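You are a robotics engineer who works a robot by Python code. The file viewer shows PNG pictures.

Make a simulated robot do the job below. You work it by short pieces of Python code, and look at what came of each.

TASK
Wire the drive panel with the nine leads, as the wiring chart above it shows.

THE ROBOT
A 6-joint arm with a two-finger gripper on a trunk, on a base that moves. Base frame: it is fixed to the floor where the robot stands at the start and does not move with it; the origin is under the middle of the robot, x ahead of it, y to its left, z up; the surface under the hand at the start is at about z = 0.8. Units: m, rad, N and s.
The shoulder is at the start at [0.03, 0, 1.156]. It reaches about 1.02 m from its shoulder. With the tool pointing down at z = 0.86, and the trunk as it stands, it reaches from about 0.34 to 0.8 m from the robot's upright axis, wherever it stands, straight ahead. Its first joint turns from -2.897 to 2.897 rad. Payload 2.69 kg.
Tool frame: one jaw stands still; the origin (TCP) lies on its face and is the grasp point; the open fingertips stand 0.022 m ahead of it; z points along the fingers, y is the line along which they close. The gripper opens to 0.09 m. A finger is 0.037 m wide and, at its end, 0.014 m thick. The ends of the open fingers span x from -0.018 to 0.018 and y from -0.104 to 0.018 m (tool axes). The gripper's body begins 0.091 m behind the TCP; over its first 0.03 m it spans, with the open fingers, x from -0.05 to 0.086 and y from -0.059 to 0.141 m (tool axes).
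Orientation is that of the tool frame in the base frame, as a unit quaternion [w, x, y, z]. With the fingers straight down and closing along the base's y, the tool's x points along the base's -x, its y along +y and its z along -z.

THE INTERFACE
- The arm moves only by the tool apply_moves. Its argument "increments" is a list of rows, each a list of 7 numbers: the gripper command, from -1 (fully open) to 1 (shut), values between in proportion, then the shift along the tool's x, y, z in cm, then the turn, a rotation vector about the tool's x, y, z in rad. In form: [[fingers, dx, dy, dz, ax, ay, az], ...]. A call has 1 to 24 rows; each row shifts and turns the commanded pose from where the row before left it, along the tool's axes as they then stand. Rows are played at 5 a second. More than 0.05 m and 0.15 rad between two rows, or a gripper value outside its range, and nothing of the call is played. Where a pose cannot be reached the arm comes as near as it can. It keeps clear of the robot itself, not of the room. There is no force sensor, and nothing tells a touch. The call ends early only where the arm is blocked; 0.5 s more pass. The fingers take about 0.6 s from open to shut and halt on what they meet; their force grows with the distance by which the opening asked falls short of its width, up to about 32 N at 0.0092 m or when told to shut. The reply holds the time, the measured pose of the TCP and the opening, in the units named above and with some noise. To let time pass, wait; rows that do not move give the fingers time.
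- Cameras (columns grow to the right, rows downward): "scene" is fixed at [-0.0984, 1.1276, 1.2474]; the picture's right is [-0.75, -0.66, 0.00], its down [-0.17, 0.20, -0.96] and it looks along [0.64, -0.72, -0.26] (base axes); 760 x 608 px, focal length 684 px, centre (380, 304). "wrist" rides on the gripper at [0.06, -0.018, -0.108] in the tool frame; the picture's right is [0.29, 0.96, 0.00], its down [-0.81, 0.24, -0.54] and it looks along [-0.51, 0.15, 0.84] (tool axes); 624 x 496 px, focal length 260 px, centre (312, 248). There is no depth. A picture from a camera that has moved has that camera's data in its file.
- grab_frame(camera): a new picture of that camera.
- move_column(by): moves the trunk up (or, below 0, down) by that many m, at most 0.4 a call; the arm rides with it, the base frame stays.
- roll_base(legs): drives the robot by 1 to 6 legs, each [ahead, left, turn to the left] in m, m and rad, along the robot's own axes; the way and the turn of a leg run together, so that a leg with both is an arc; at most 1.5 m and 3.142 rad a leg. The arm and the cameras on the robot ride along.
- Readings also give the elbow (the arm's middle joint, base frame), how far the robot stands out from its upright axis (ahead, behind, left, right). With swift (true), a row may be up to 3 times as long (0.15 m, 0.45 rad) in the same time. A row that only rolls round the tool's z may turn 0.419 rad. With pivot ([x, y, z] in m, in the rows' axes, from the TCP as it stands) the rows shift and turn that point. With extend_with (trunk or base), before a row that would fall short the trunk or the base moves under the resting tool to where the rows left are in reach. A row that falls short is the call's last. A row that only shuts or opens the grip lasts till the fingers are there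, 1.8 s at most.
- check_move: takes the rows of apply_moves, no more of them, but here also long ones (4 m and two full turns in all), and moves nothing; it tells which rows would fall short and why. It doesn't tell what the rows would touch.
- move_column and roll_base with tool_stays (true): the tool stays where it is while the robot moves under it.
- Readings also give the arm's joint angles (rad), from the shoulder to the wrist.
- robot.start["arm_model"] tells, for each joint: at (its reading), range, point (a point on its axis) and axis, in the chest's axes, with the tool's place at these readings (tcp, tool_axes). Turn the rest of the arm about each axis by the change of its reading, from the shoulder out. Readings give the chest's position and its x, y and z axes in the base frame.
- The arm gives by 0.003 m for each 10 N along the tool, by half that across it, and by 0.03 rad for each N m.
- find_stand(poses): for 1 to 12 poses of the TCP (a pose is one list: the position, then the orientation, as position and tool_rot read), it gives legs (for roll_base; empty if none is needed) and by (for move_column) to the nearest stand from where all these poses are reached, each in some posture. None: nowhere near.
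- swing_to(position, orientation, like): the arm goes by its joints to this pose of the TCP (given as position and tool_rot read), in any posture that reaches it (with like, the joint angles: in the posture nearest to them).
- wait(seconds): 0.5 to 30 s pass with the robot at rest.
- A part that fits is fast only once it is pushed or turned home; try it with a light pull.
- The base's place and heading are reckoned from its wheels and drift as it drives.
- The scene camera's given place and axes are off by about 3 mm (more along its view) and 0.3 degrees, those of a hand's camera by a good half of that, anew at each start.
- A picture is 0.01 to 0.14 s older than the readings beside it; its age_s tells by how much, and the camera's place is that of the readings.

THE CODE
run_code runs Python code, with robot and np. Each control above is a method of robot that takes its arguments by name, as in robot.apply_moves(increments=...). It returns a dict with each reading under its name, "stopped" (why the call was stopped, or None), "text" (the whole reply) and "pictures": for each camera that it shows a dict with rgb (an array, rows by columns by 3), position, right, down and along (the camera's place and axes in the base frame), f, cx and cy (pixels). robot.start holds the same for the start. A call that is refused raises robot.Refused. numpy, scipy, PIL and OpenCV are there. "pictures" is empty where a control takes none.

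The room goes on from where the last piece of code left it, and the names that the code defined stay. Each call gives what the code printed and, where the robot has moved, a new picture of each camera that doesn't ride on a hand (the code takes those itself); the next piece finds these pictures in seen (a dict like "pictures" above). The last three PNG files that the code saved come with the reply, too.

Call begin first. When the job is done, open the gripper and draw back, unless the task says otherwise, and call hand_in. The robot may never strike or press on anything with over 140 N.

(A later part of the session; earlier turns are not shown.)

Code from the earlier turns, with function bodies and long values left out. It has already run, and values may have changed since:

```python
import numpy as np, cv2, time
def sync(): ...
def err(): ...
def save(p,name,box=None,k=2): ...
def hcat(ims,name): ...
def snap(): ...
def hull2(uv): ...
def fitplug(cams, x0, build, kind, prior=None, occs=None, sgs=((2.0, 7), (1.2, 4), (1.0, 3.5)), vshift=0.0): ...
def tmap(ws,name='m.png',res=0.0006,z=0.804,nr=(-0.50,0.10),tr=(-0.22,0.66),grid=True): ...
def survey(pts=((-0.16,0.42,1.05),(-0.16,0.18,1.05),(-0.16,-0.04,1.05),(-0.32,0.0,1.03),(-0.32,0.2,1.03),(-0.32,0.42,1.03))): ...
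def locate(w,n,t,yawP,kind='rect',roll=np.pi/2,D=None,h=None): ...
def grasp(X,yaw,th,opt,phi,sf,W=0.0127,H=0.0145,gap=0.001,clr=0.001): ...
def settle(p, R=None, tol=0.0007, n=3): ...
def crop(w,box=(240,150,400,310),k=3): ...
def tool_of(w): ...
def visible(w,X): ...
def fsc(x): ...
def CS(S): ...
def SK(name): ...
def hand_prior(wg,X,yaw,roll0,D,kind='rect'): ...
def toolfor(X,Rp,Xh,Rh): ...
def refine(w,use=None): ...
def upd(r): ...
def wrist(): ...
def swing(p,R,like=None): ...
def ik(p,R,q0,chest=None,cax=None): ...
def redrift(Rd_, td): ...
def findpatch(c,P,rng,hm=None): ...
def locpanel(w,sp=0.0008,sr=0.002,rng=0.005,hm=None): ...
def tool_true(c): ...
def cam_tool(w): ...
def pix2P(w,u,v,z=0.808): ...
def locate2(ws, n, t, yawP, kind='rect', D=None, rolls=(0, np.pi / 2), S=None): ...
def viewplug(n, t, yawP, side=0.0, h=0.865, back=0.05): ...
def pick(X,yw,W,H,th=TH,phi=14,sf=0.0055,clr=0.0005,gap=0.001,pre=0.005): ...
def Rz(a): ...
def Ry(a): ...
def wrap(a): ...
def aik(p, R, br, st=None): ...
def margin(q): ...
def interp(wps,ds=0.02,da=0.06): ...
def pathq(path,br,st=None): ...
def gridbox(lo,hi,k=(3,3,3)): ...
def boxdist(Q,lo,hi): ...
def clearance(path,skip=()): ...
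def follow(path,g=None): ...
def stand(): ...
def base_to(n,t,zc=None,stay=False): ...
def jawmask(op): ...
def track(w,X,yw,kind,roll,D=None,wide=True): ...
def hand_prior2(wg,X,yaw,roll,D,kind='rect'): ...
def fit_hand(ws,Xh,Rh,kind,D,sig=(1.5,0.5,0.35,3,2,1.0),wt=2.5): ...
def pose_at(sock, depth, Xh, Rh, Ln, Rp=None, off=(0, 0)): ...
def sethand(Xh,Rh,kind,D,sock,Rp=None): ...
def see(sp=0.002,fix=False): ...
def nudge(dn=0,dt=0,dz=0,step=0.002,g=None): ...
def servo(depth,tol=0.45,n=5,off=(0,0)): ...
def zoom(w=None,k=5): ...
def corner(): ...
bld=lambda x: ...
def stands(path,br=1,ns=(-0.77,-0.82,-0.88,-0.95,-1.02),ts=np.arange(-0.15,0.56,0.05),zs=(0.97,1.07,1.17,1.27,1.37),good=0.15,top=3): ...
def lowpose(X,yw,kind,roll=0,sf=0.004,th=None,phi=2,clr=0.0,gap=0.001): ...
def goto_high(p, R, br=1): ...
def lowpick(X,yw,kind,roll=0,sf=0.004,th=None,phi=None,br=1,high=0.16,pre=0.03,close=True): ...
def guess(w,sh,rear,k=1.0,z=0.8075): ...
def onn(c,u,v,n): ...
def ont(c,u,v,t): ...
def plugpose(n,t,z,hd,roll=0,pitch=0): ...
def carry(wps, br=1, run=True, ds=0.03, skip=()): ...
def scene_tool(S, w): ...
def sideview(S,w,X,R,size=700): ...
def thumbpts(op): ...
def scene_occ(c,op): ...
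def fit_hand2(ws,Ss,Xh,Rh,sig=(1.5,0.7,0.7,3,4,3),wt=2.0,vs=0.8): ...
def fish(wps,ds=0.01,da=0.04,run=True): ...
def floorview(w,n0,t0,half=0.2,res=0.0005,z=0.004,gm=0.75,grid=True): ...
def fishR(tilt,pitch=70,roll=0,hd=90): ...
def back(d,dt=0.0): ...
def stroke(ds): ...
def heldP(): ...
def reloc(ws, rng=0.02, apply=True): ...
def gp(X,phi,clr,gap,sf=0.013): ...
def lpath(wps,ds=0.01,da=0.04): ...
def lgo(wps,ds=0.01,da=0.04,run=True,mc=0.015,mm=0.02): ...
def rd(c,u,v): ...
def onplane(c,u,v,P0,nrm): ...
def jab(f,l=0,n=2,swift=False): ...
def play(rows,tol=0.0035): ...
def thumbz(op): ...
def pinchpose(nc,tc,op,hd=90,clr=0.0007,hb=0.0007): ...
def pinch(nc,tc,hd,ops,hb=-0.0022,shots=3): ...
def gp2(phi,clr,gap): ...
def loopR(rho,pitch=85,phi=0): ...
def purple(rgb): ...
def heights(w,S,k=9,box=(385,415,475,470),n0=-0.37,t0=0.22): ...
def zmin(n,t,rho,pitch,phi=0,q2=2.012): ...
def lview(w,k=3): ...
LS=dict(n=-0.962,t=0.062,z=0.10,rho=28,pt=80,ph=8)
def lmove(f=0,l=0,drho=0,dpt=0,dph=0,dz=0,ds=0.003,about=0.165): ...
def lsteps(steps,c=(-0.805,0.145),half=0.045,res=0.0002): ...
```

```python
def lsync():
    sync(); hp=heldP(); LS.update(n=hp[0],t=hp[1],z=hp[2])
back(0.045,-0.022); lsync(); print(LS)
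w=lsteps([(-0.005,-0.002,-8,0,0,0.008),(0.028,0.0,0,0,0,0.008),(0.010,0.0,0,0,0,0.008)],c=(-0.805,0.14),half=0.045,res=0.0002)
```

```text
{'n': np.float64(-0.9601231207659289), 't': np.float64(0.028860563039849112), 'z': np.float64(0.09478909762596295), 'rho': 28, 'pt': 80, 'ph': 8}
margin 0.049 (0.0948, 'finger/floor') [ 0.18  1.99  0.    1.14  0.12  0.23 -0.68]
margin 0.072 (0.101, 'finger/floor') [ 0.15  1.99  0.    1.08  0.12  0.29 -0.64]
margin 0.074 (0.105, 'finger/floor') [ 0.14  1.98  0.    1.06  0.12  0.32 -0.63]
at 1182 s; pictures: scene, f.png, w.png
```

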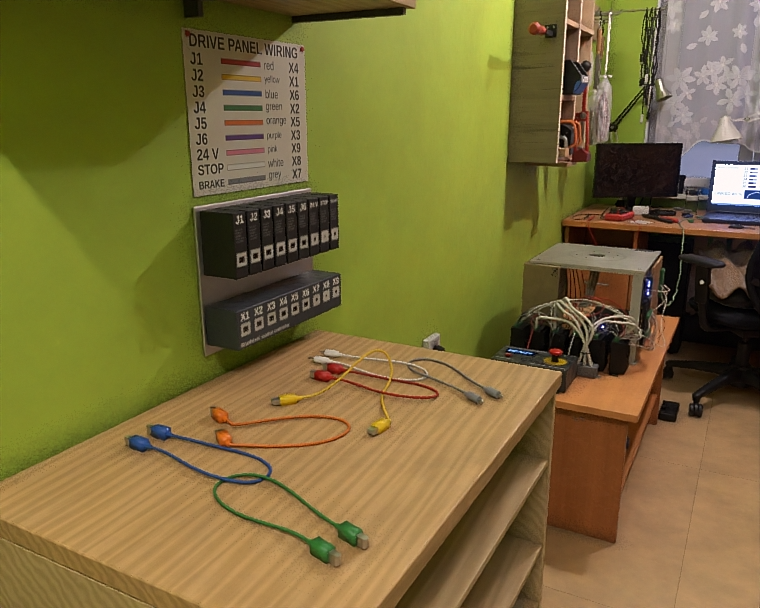

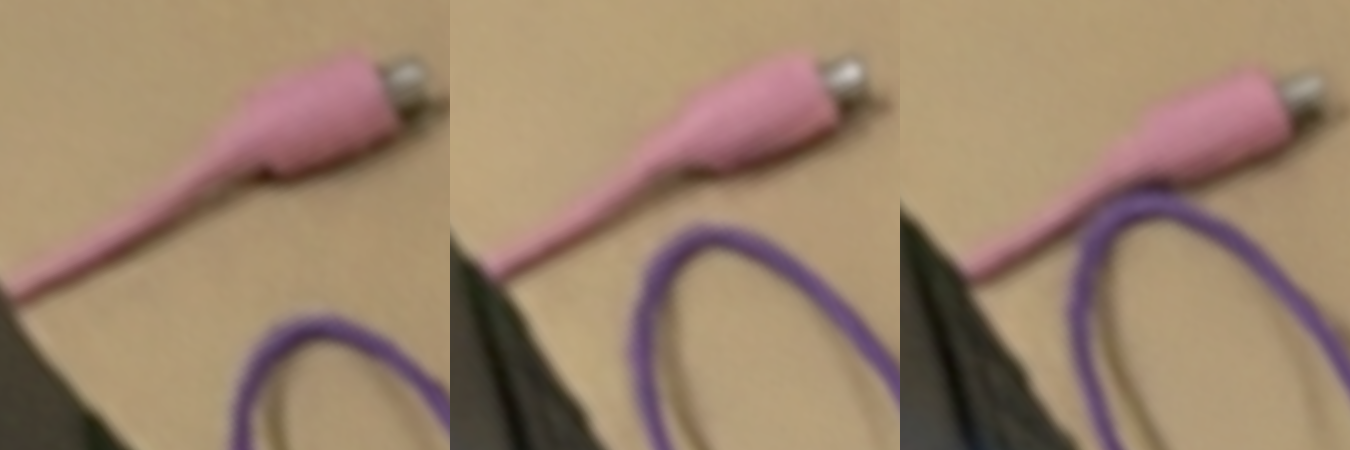

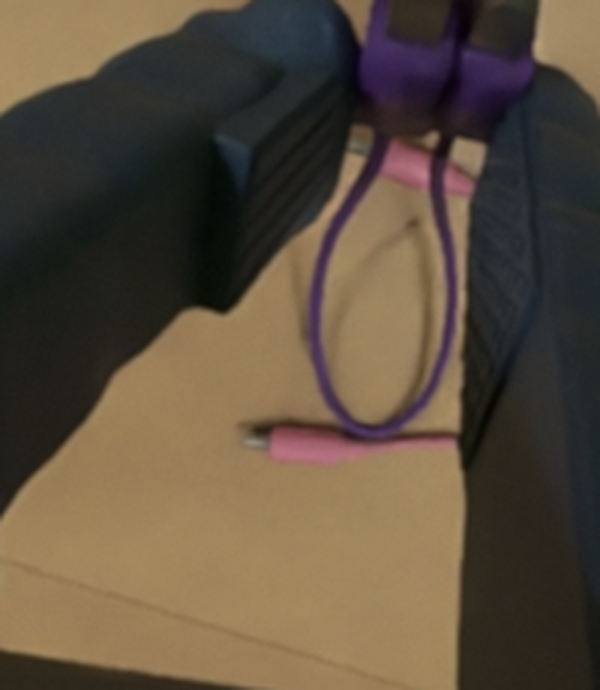

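```python
w=lsteps([(0.006,0.001,0,0,0,0.008),(0.006,0.002,0,0,0,0.008),(0.007,0.002,0,0,0,0.008)],c=(-0.80,0.14),half=0.045,res=0.0002)
```

```text
margin 0.074 (0.107, 'finger/floor') [ 0.13  1.99  0.    1.04  0.12  0.33 -0.62]
margin 0.074 (0.108, 'finger/floor') [ 0.12  1.99  0.    1.03  0.13  0.34 -0.61]
margin 0.075 (0.109, 'finger/floor') [ 0.11  1.98  0.    1.02  0.13  0.35 -0.6 ]
at 1189 s; pictures: scene, f.png, w.png
```

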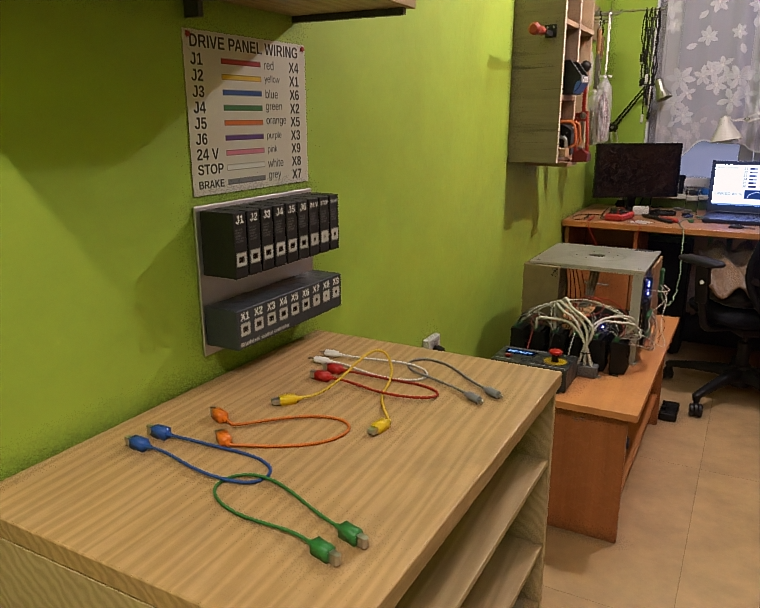

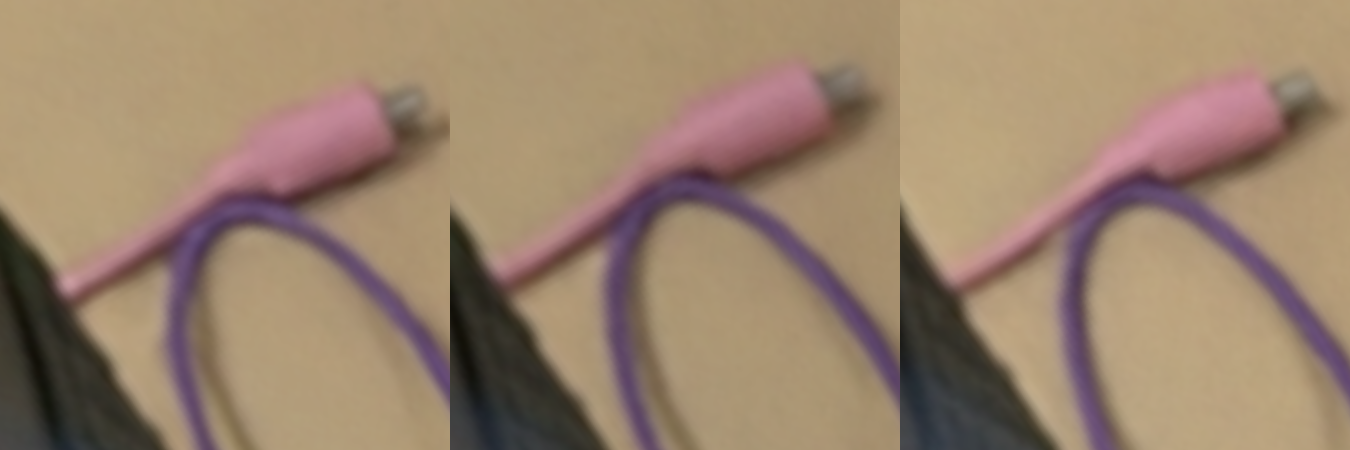

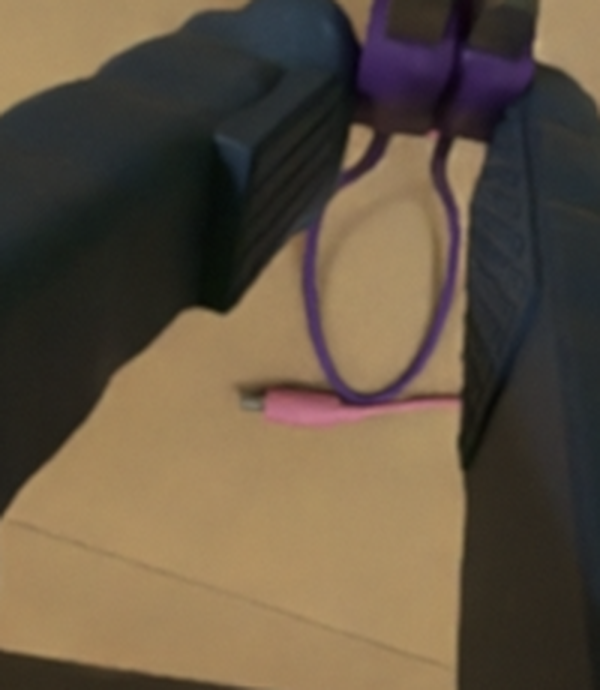

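```python
w=lsteps([(-0.003,0.018,0,0,0,0.008),(0.0,0.018,0,0,0,0.008),(0.008,0.010,0,0,0,0.008)],c=(-0.80,0.14),half=0.045,res=0.0002)
```

```text
margin 0.075 (0.108, 'finger/floor') [ 0.07  1.98  0.    1.05  0.16  0.33 -0.6 ]
margin 0.073 (0.106, 'finger/floor') [ 0.04  1.99  0.    1.07  0.2   0.31 -0.6 ]
margin 0.073 (0.106, 'finger/floor') [ 0.01  1.99  0.    1.06  0.21  0.32 -0.59]
at 1198 s; pictures: scene, f.png, w.png
```

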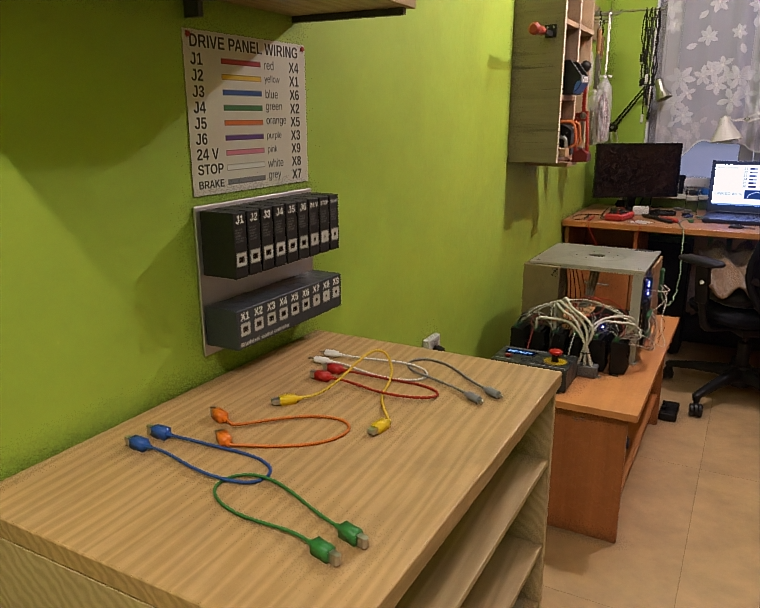

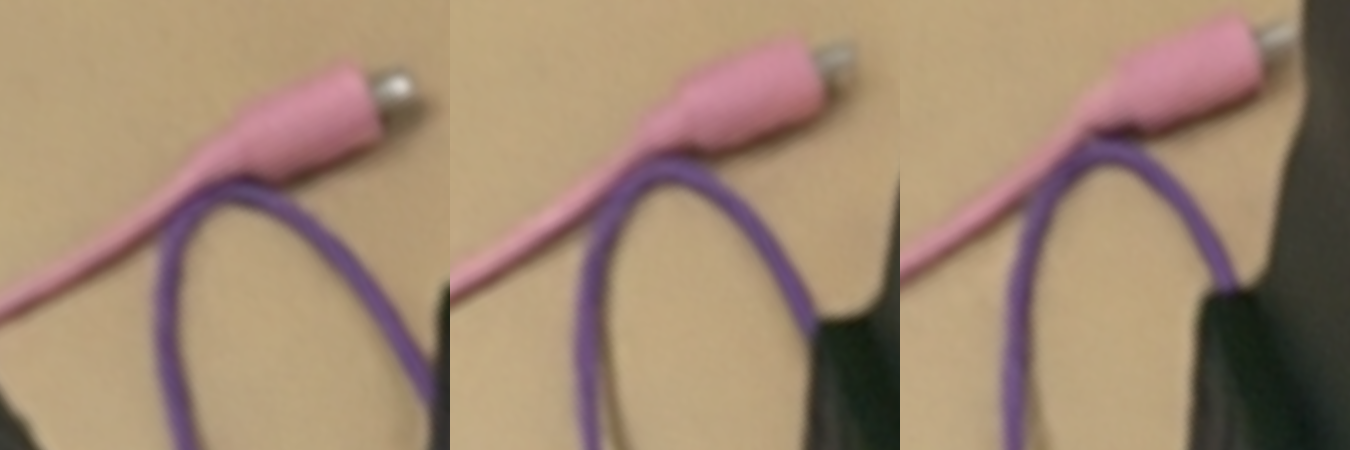

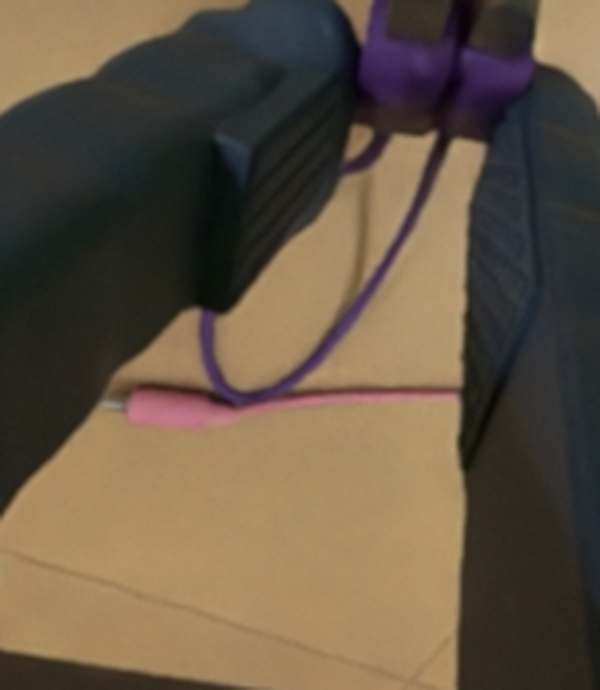

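```python
w=lsteps([(-0.05,-0.040,0,0,4,0.022),(0.025,0.0,0,0,0,0.022),(0.015,0.0,0,0,0,0.022)],c=(-0.795,0.135),half=0.045,res=0.0002)
```

```text
margin 0.074 (0.107, 'finger/floor') [ 0.18  1.94  0.    1.17  0.31  0.29 -0.86]
margin 0.117 (0.1198, 'thumb/floor') [ 0.15  1.94  0.    1.12  0.28  0.35 -0.8 ]
margin 0.119 (0.1238, 'thumb/floor') [ 0.14  1.94  0.    1.08  0.27  0.38 -0.77]
at 1211 s; pictures: scene, f.png, w.png
```

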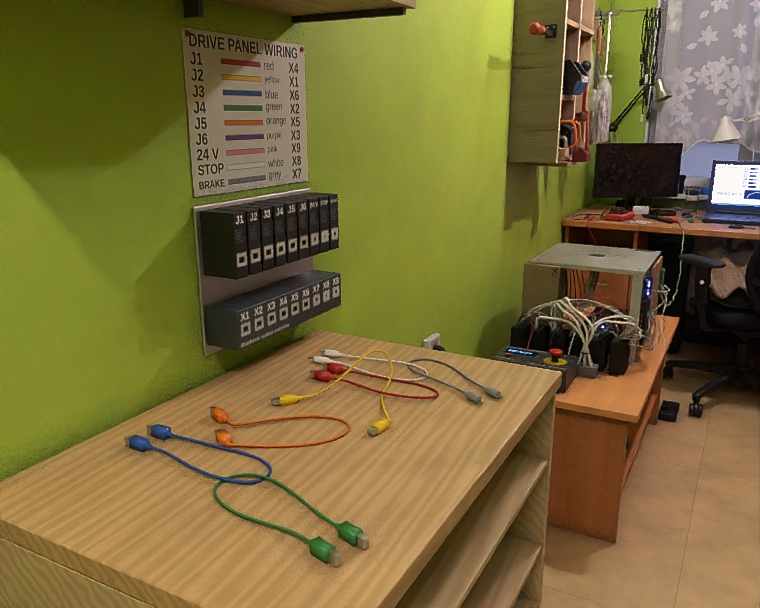

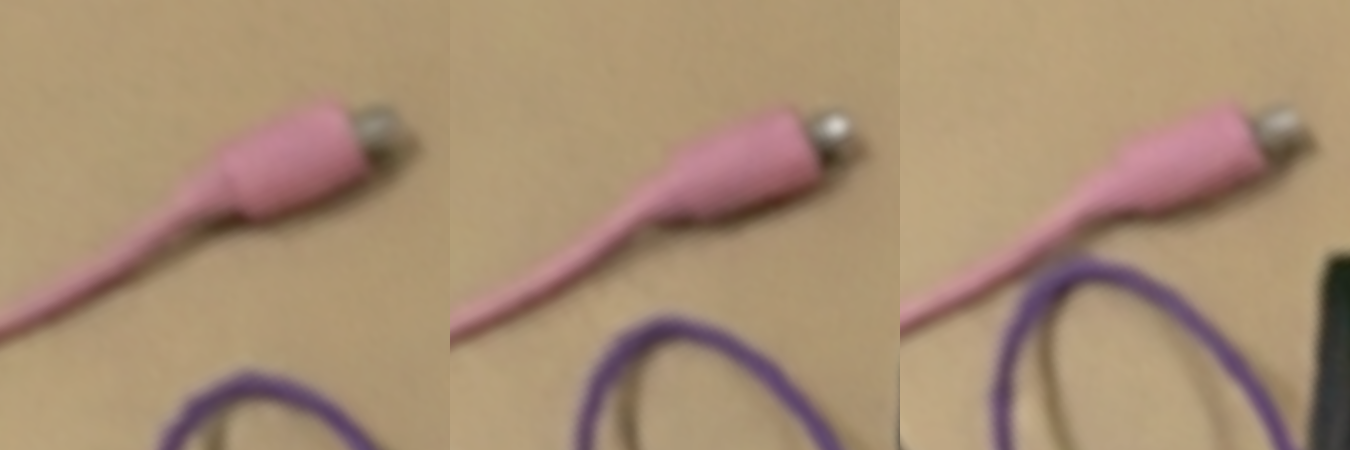

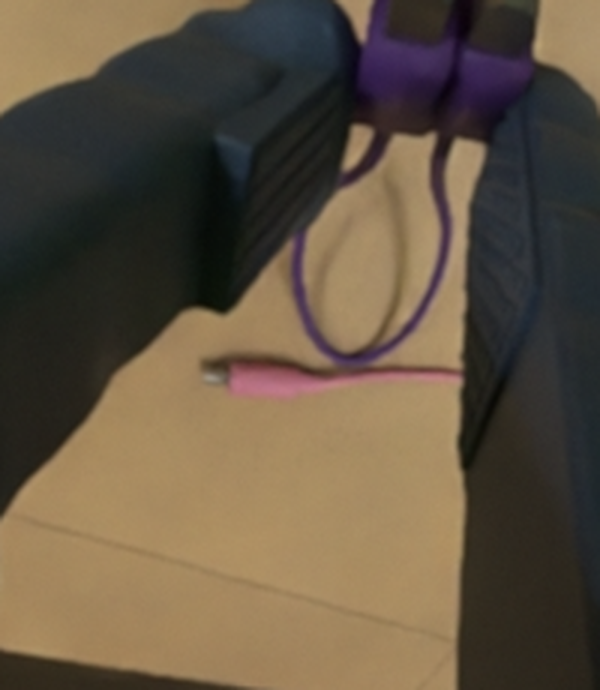

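```python
w=lmove(-0.035,-0.012,0,0,0,0.02)
w=lsteps([(0.036,0.0,0,0,0,0.02),(0.008,0.0,0,0,0,0.02),(0.008,0.0,0,0,0,0.02)],c=(-0.795,0.135),half=0.045,res=0.0002)
```

```text
margin 0.113 (0.1198, 'thumb/floor') [ 0.2   1.95  0.    1.14  0.26  0.32 -0.84]
margin 0.112 (0.1198, 'thumb/floor') [ 0.16  1.94  0.    1.06  0.24  0.4  -0.77]
margin 0.115 (0.1268, 'thumb/floor') [ 0.15  1.94  0.    1.04  0.23  0.42 -0.75]
margin 0.115 (0.1288, 'thumb/floor') [ 0.14  1.94  0.    1.02  0.23  0.44 -0.74]
at 1224 s; pictures: scene, f.png, w.png
```

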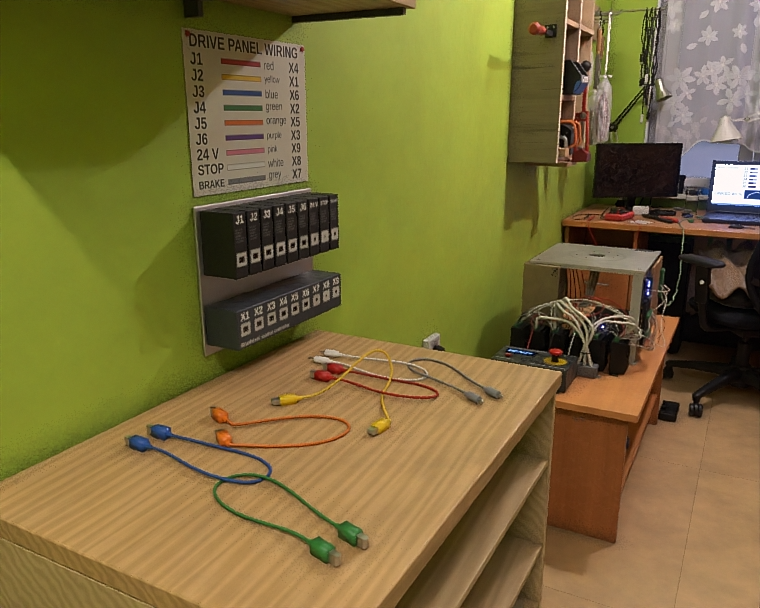

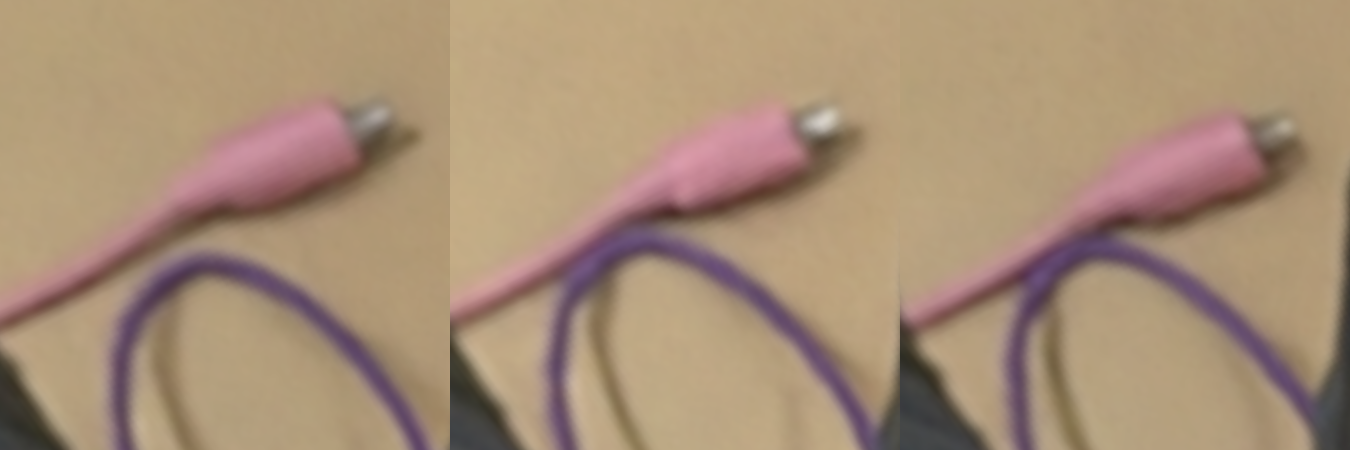

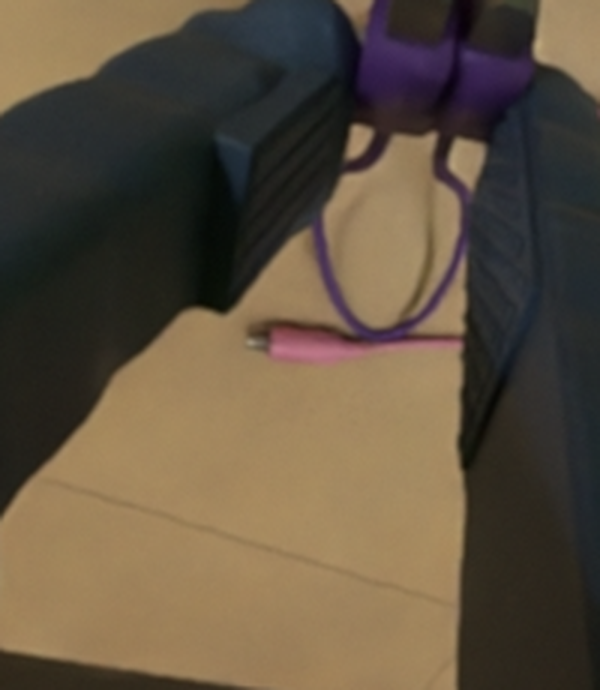

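```python
w=lmove(-0.04,0,0,0,0,0.03,ds=0.008); hp=heldP()
lgo([(hp[0]+0.01,hp[1]+0.03,0.22,35,80,10),(-0.88,0.2,0.22,70,85,0)],ds=0.02,da=0.05,run=False)
lgo([(hp[0]+0.01,hp[1]+0.03,0.22,35,80,10),(-0.87,0.22,0.22,80,85,-10),(-0.87,0.25,0.19,85,110,-15)],ds=0.02,da=0.05,run=False)
lgo([(hp[0]+0.01,hp[1]+0.03,0.22,35,80,10),(-0.87,0.22,0.22,80,85,0),(-0.86,0.25,0.19,85,110,5)],ds=0.02,da=0.05,run=False)
```

```text
margin 0.116 (0.1308, 'thumb/floor') [ 0.18  1.92  0.    1.16  0.26  0.33 -0.82]
margin -0.009 (0.1318, 'thumb/floor') [-0.27  1.66  0.    1.47 -0.94  0.09 -0.03]
margin -1.000 (0.1318, 'thumb/floor') [-0.16  1.8   0.    1.51  2.61  0.57  2.27]
margin -0.051 (0.1318, 'thumb/floor') [-0.11  1.78  0.    1.29  1.34  0.37 -2.7 ]
at 1228 s; pictures: scene
```

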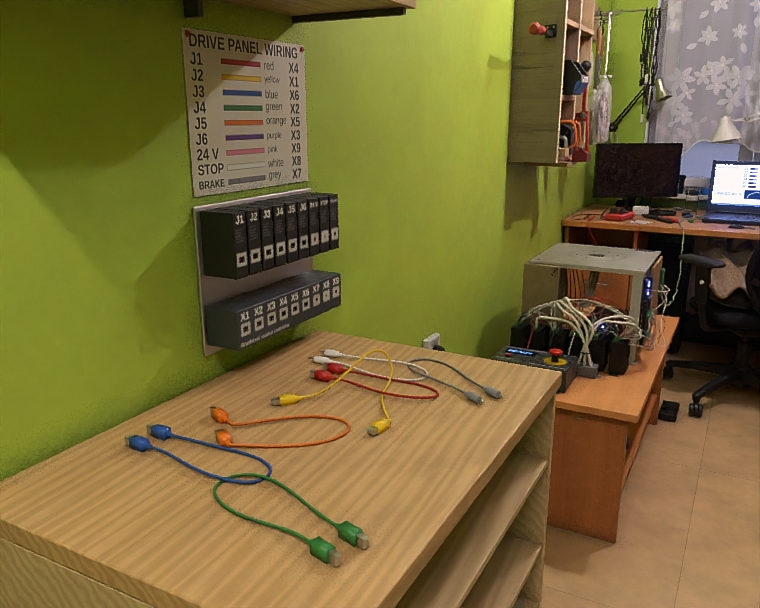

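```python
lgo([(hp[0]+0.02,hp[1]+0.03,0.225,20,85,8),(-0.78,0.19,0.225,10,92,5)],ds=0.02,da=0.05)
w=snap(); save(w,'w.png',k=1.5); floorview(w,-0.86,0.18,0.14,0.00028,z=0.003).save('f.png')
```

```text
margin 0.018 (0.1318, 'thumb/floor') [-0.13  1.7   0.    1.18  0.38  0.24 -0.43]
Traceback (most recent call last):
  File "code151", line 1, in <module>
    lgo([(hp[0]+0.02,hp[1]+0.03,0.225,20,85,8),(-0.78,0.19,0.225,10,92,5)],ds=0.02,da=0.05)
    ~~~^^^^^^^^^^^^^^^^^^^^^^^^^^^^^^^^^^^^^^^^^^^^^^^^^^^^^^^^^^^^^^^^^^^^^^^^^^^^^^^^^^^^
  File "code113", line 9, in lgo
    if m<mm or cl[0]<mc: raise RuntimeError('path not safe')
                         ^^^^^^^^^^^^^^^^^^^^^^^^^^^^^^^^^^^
RuntimeError: path not safe
at 1228 s; pictures: none, as the robot has not moved
```

```python
lgo([(hp[0]+0.05,hp[1]+0.03,0.225,20,80,8),(-0.78,0.19,0.225,10,90,5)],ds=0.02,da=0.05)
w=snap(); save(w,'w.png',k=1.5); floorview(w,-0.86,0.18,0.14,0.00028,z=0.003).save('f.png')
```

```text
margin 0.143 (0.1318, 'thumb/floor') [-0.13  1.71  0.    1.14  0.3   0.3  -0.34]
at 1234 s; pictures: scene, w.png, f.png
```

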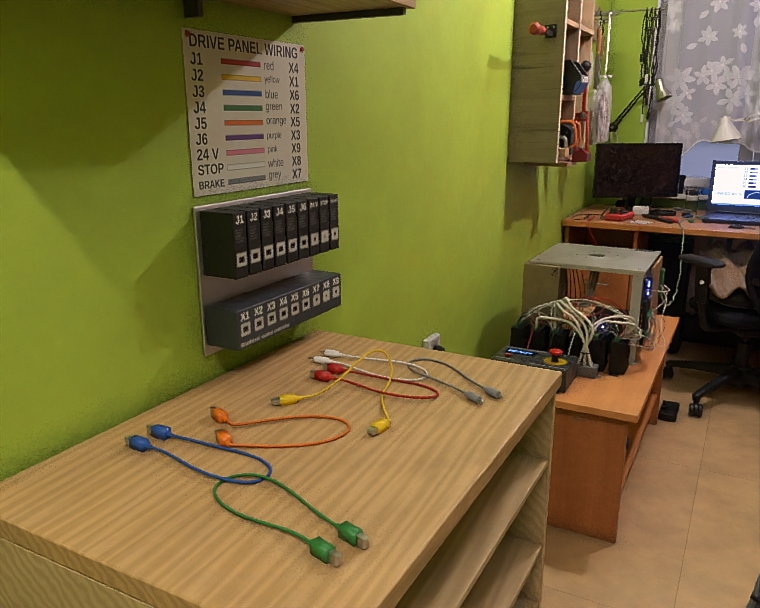

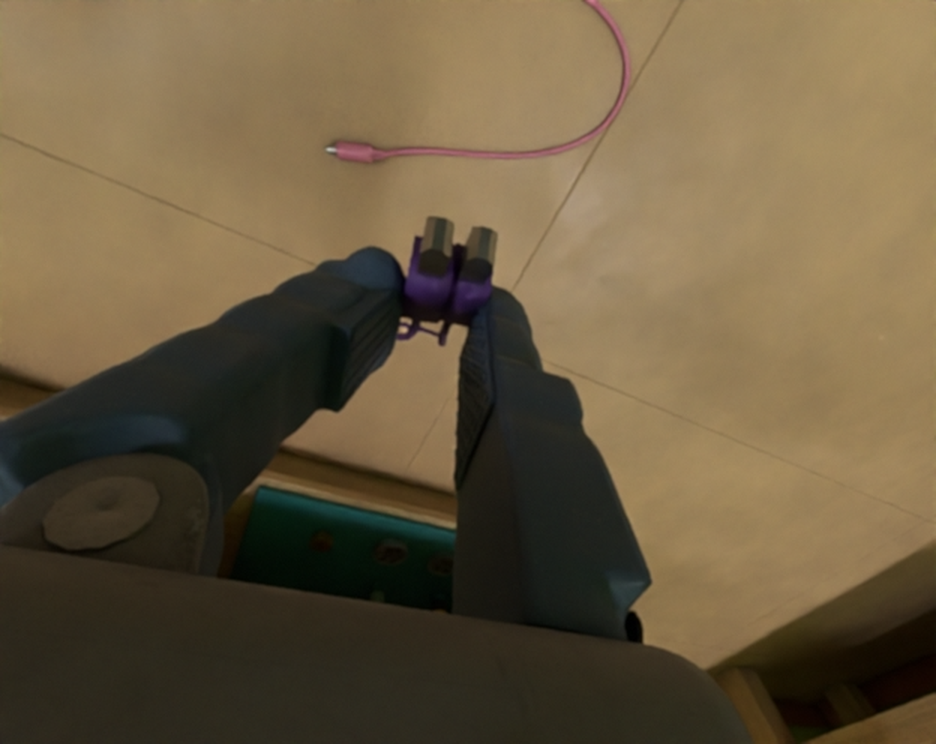

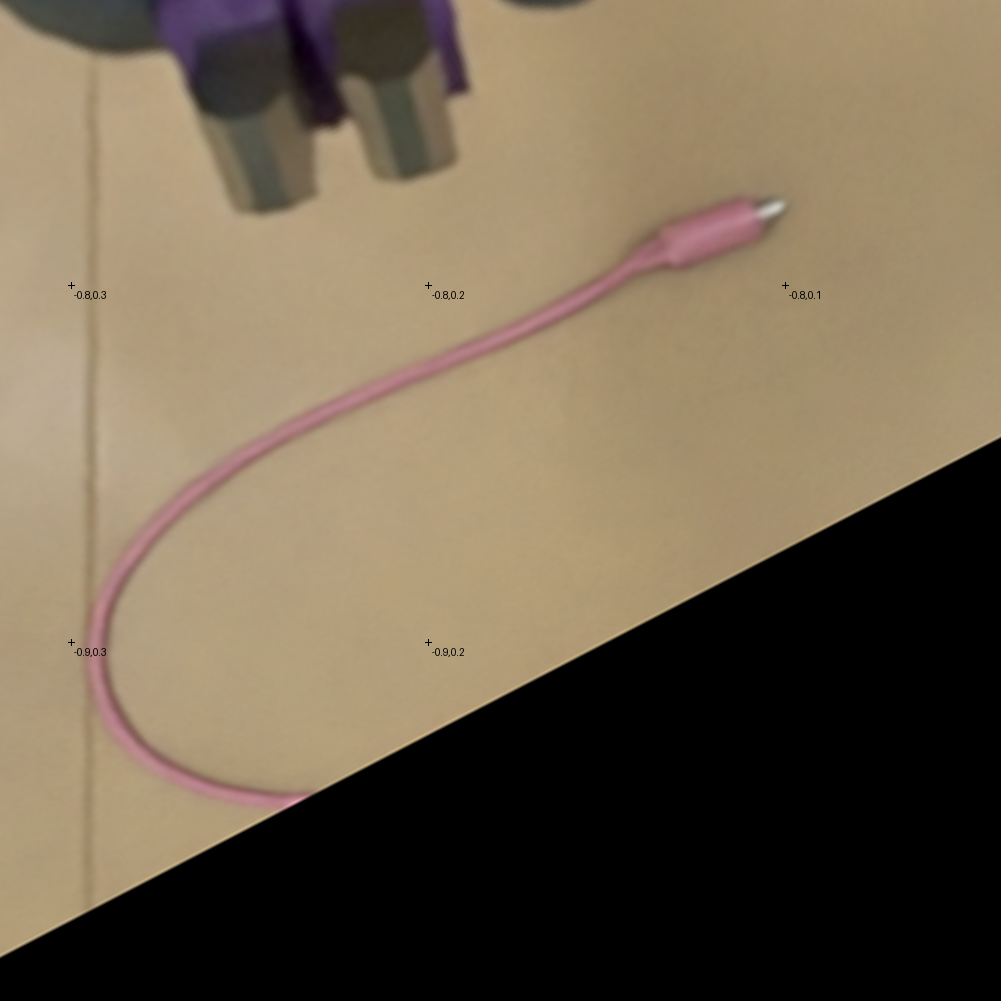

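```python
base_to(-1.33,-0.04); print(stand(),heldP())
lgo([(-0.83,0.0,0.24,50,80,8),(-0.87,-0.03,0.24,100,78,8)],ds=0.02,da=0.05)
w=snap(); save(w,'w.png',k=1.2); floorview(w,-0.88,0.1,0.12,0.0003,z=0.005).save('f.png')
```

```text
[-1.3305 -0.0428  0.9325] [-0.7746  0.029   0.2256]
margin 0.167 (0.2286, 'finger/floor') [-0.18  1.63  0.    1.48 -0.92  0.27 -0.68]
at 1250 s; pictures: scene, w.png, f.png
```

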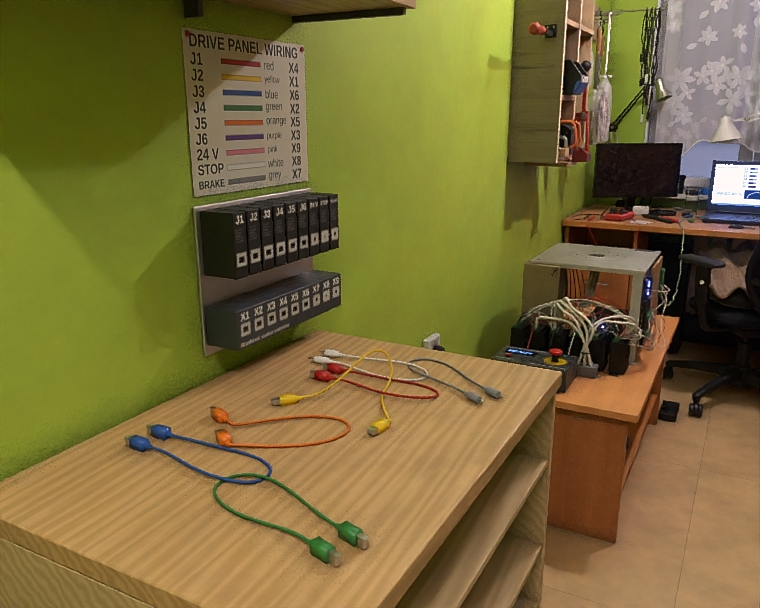

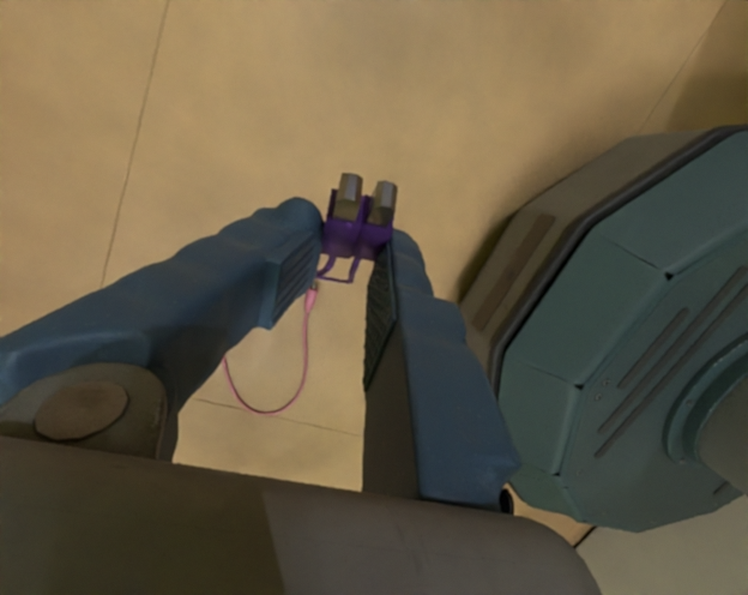

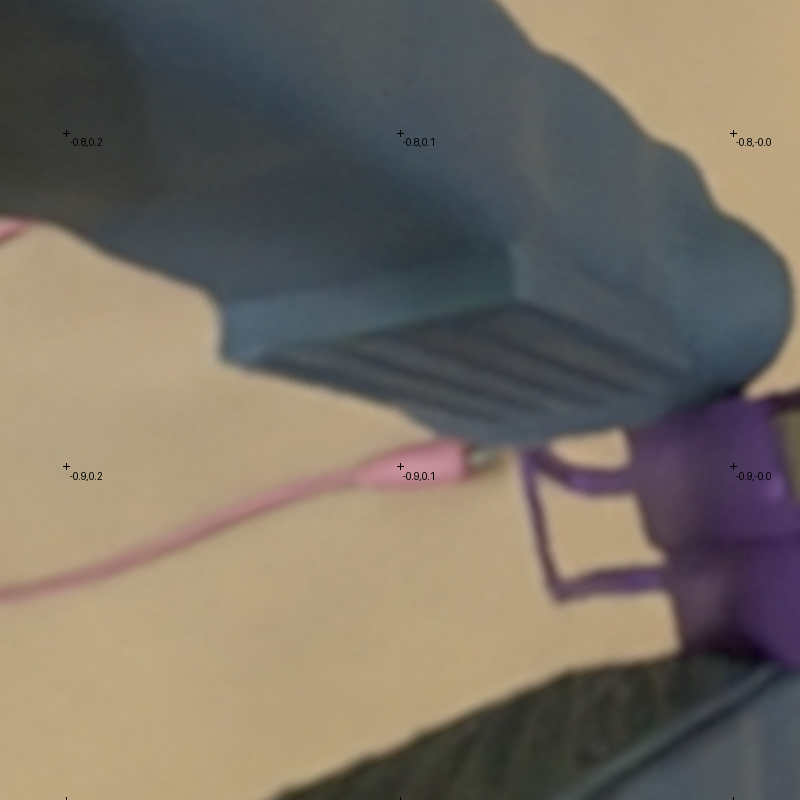

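```python
print(zmin(-0.86,-0.125,99,80,8))
lgo([(-0.878,-0.047,0.20,99,76,6),(-0.870,-0.083,0.15,99,78,8),(-0.86,-0.125,0.105,99,80,8)])
LS.update(n=-0.86,t=-0.125,z=0.105,rho=99,pt=80,ph=8)
w=lsteps([(0.0,0,0,0,0,0.008),(0.018,0,0,0,0,0.008)],c=(-0.897,0.06),half=0.05,res=0.0002)
```

```text
(0.109, array([ 0.06,  2.01,  0.  ,  0.94, -0.62,  0.35, -1.21]))
margin 0.036 (0.105, 'finger/floor') [ 0.06  2.02  0.    0.92 -0.61  0.36 -1.22]
margin 0.041 (0.105, 'finger/floor') [ 0.05  1.98  0.    0.98 -0.65  0.34 -1.18]
margin 0.076 (0.114, 'finger/floor') [ 0.02  1.98  0.    0.99 -0.64  0.33 -1.14]
at 1261 s; pictures: scene, f.png, w.png
```

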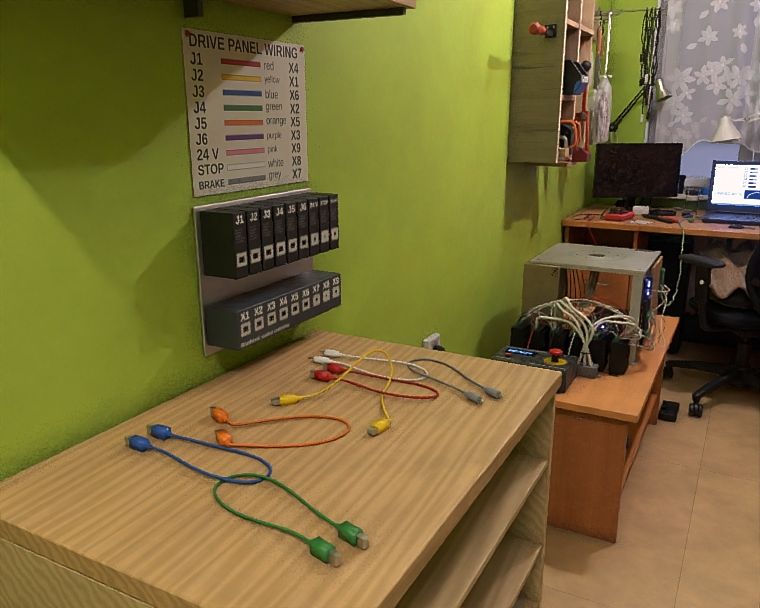

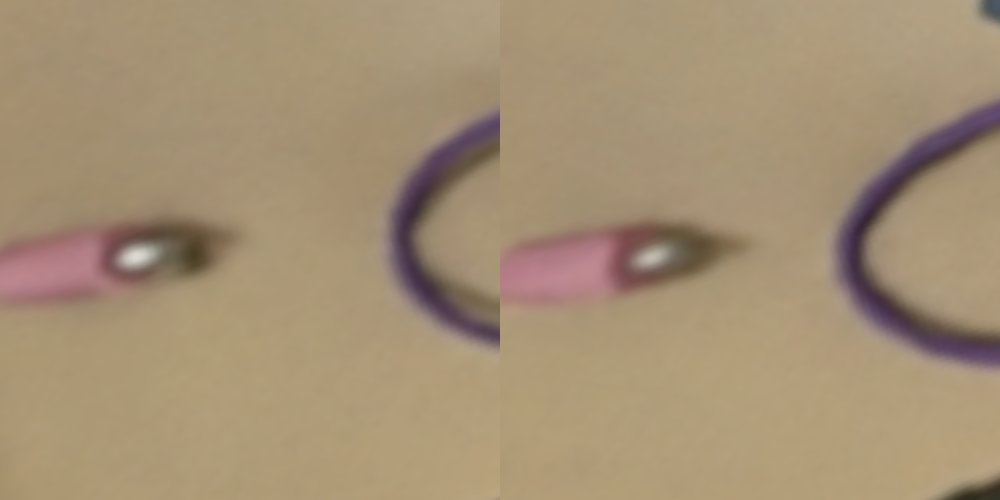

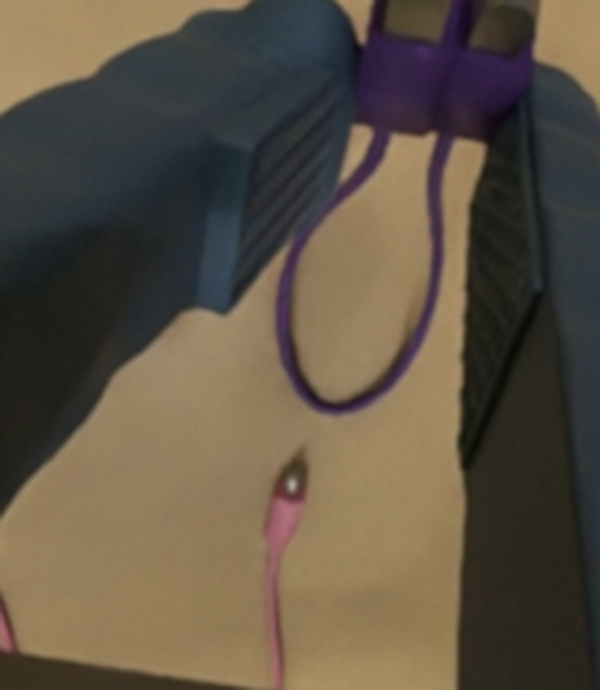

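```python
w=lsteps([(0.028,-0.005,0,0,0,0.006),(0.009,0,0,0,0,0.006),(0.009,0,0,0,0,0.006)],c=(-0.897,0.075),half=0.04,res=0.00018)
```

```text
margin 0.068 (0.112, 'finger/floor') [-0.05  1.99  0.    0.98 -0.6   0.34 -1.13]
margin 0.069 (0.112, 'finger/floor') [-0.06  1.99  0.    0.98 -0.59  0.34 -1.11]
margin 0.069 (0.112, 'finger/floor') [-0.08  1.99  0.    0.98 -0.58  0.34 -1.1 ]
at 1269 s; pictures: scene, f.png, w.png
```

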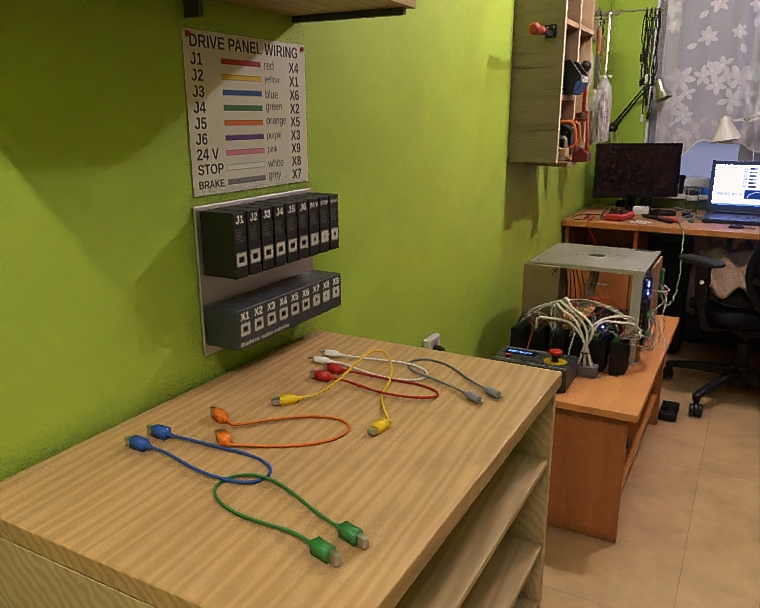

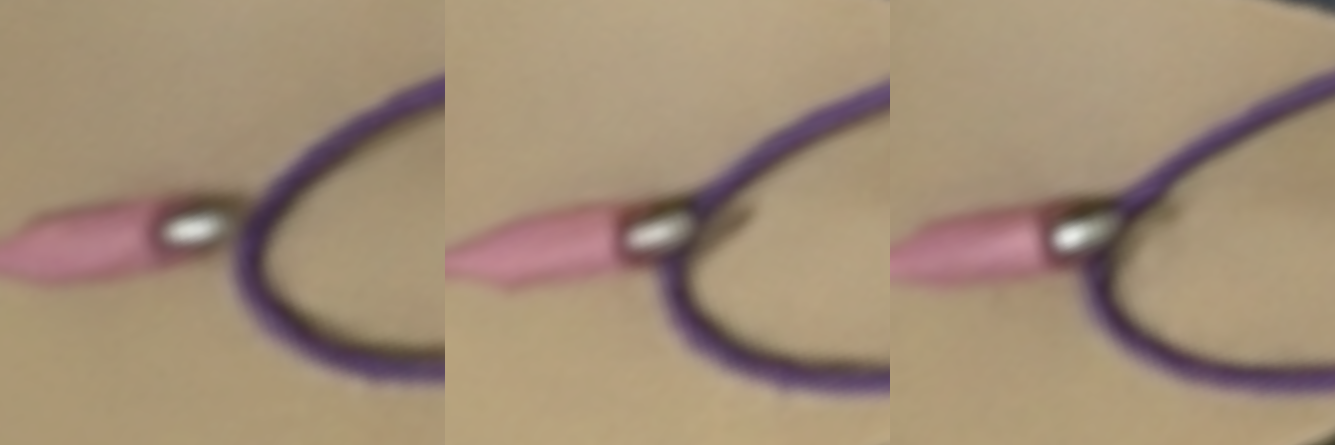

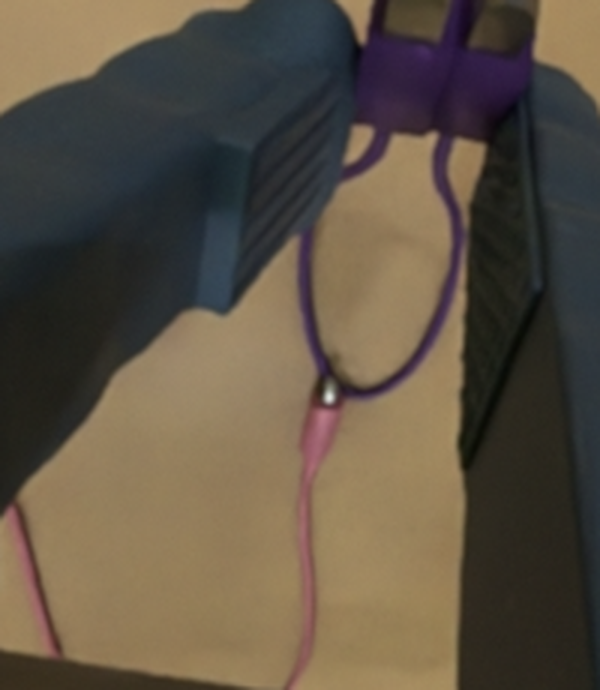

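```python
w=lsteps([(0.008,-0.006,0,0,0,0.003),(0.010,-0.004,0,0,0,0.0),(0.010,0,0,0,0,0.0)],c=(-0.897,0.08),half=0.04,res=0.00018)
```

```text
margin 0.058 (0.11, 'finger/floor') [-0.1   2.    0.    0.95 -0.54  0.36 -1.13]
margin 0.051 (0.109, 'finger/floor') [-0.12  2.01  0.    0.93 -0.51  0.38 -1.14]
margin 0.048 (0.108, 'finger/floor') [-0.15  2.01  0.    0.92 -0.5   0.38 -1.13]
at 1277 s; pictures: scene, f.png, w.png
```

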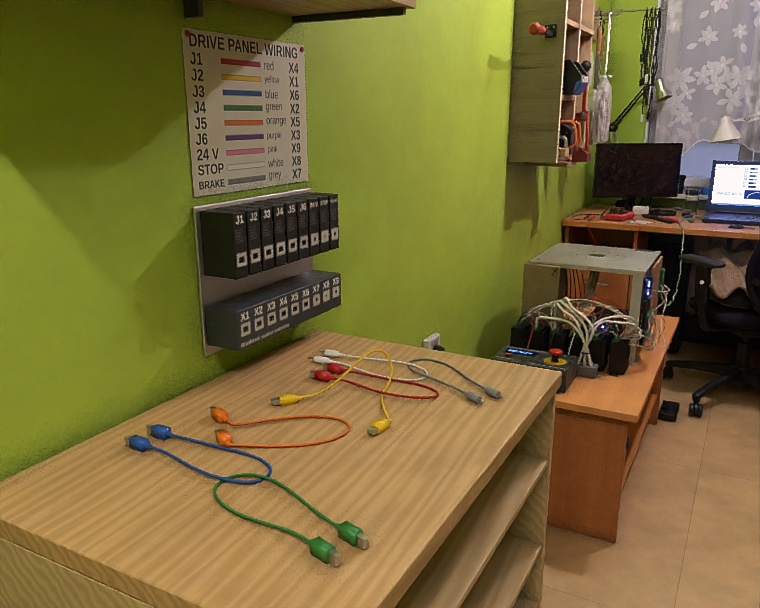

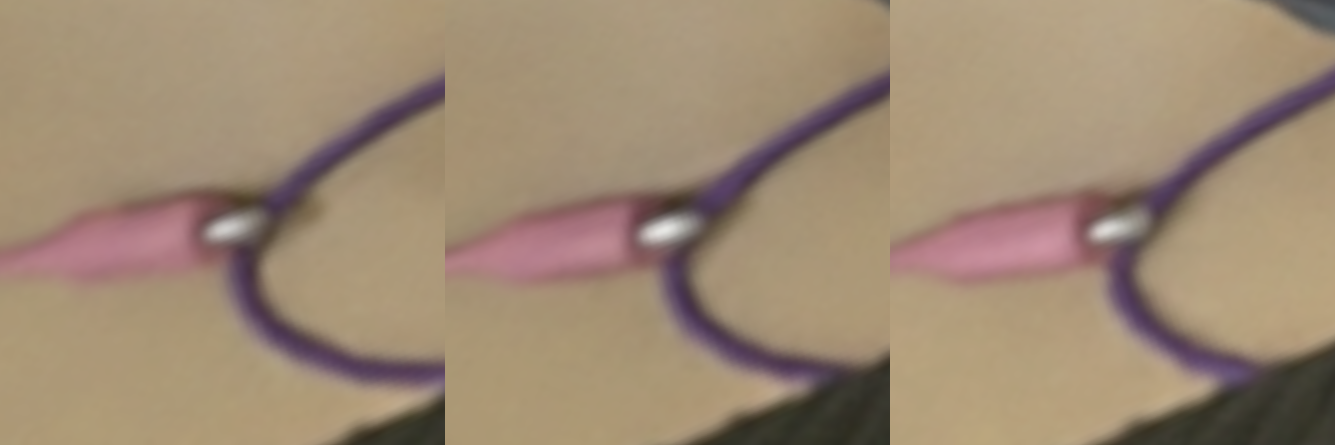

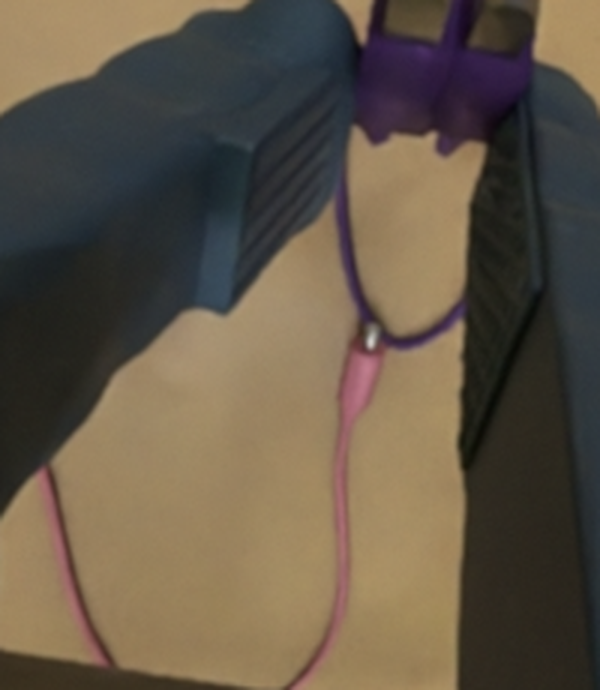

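```python
TIP=np.array([-0.897,0.078]); aa=np.array([np.cos(np.radians(99)),np.sin(np.radians(99))]); lf=np.array([-aa[1],aa[0]])
def arc(wps,c=None,half=0.04,res=0.00018,ds=0.005):
    fs=[]
    for f,l,z,pt in wps:
        r=TIP+aa*f+lf*l; lgo([(r[0],r[1],z,99,pt,6)],ds=ds,da=0.03); w=snap(); cc=TIP if c is None else c; fs.append(floorview(w,cc[0],cc[1]+0.005,half,res,z=0.005,grid=False))
    hcat(fs,'f.png'); save(w,'w.png',(150,40,430,330),2.5); return w
print(heldP())
w=arc([(-0.135,-0.012,0.125,80),(-0.085,-0.010,0.163,76),(-0.04,-0.008,0.178,68)])
```

```text
[-0.8596 -0.0318  0.108 ]
margin 0.044 (0.108, 'finger/floor') [-0.1   1.94  0.    1.08 -0.72  0.28 -0.95]
margin 0.117 (0.1246, 'finger/floor') [-0.25  1.84  0.    1.23 -0.9   0.3  -0.61]
margin 0.203 (0.1611, 'finger/floor') [-0.42  1.84  0.    1.21 -0.89  0.45 -0.46]
at 1288 s; pictures: scene, f.png, w.png
```

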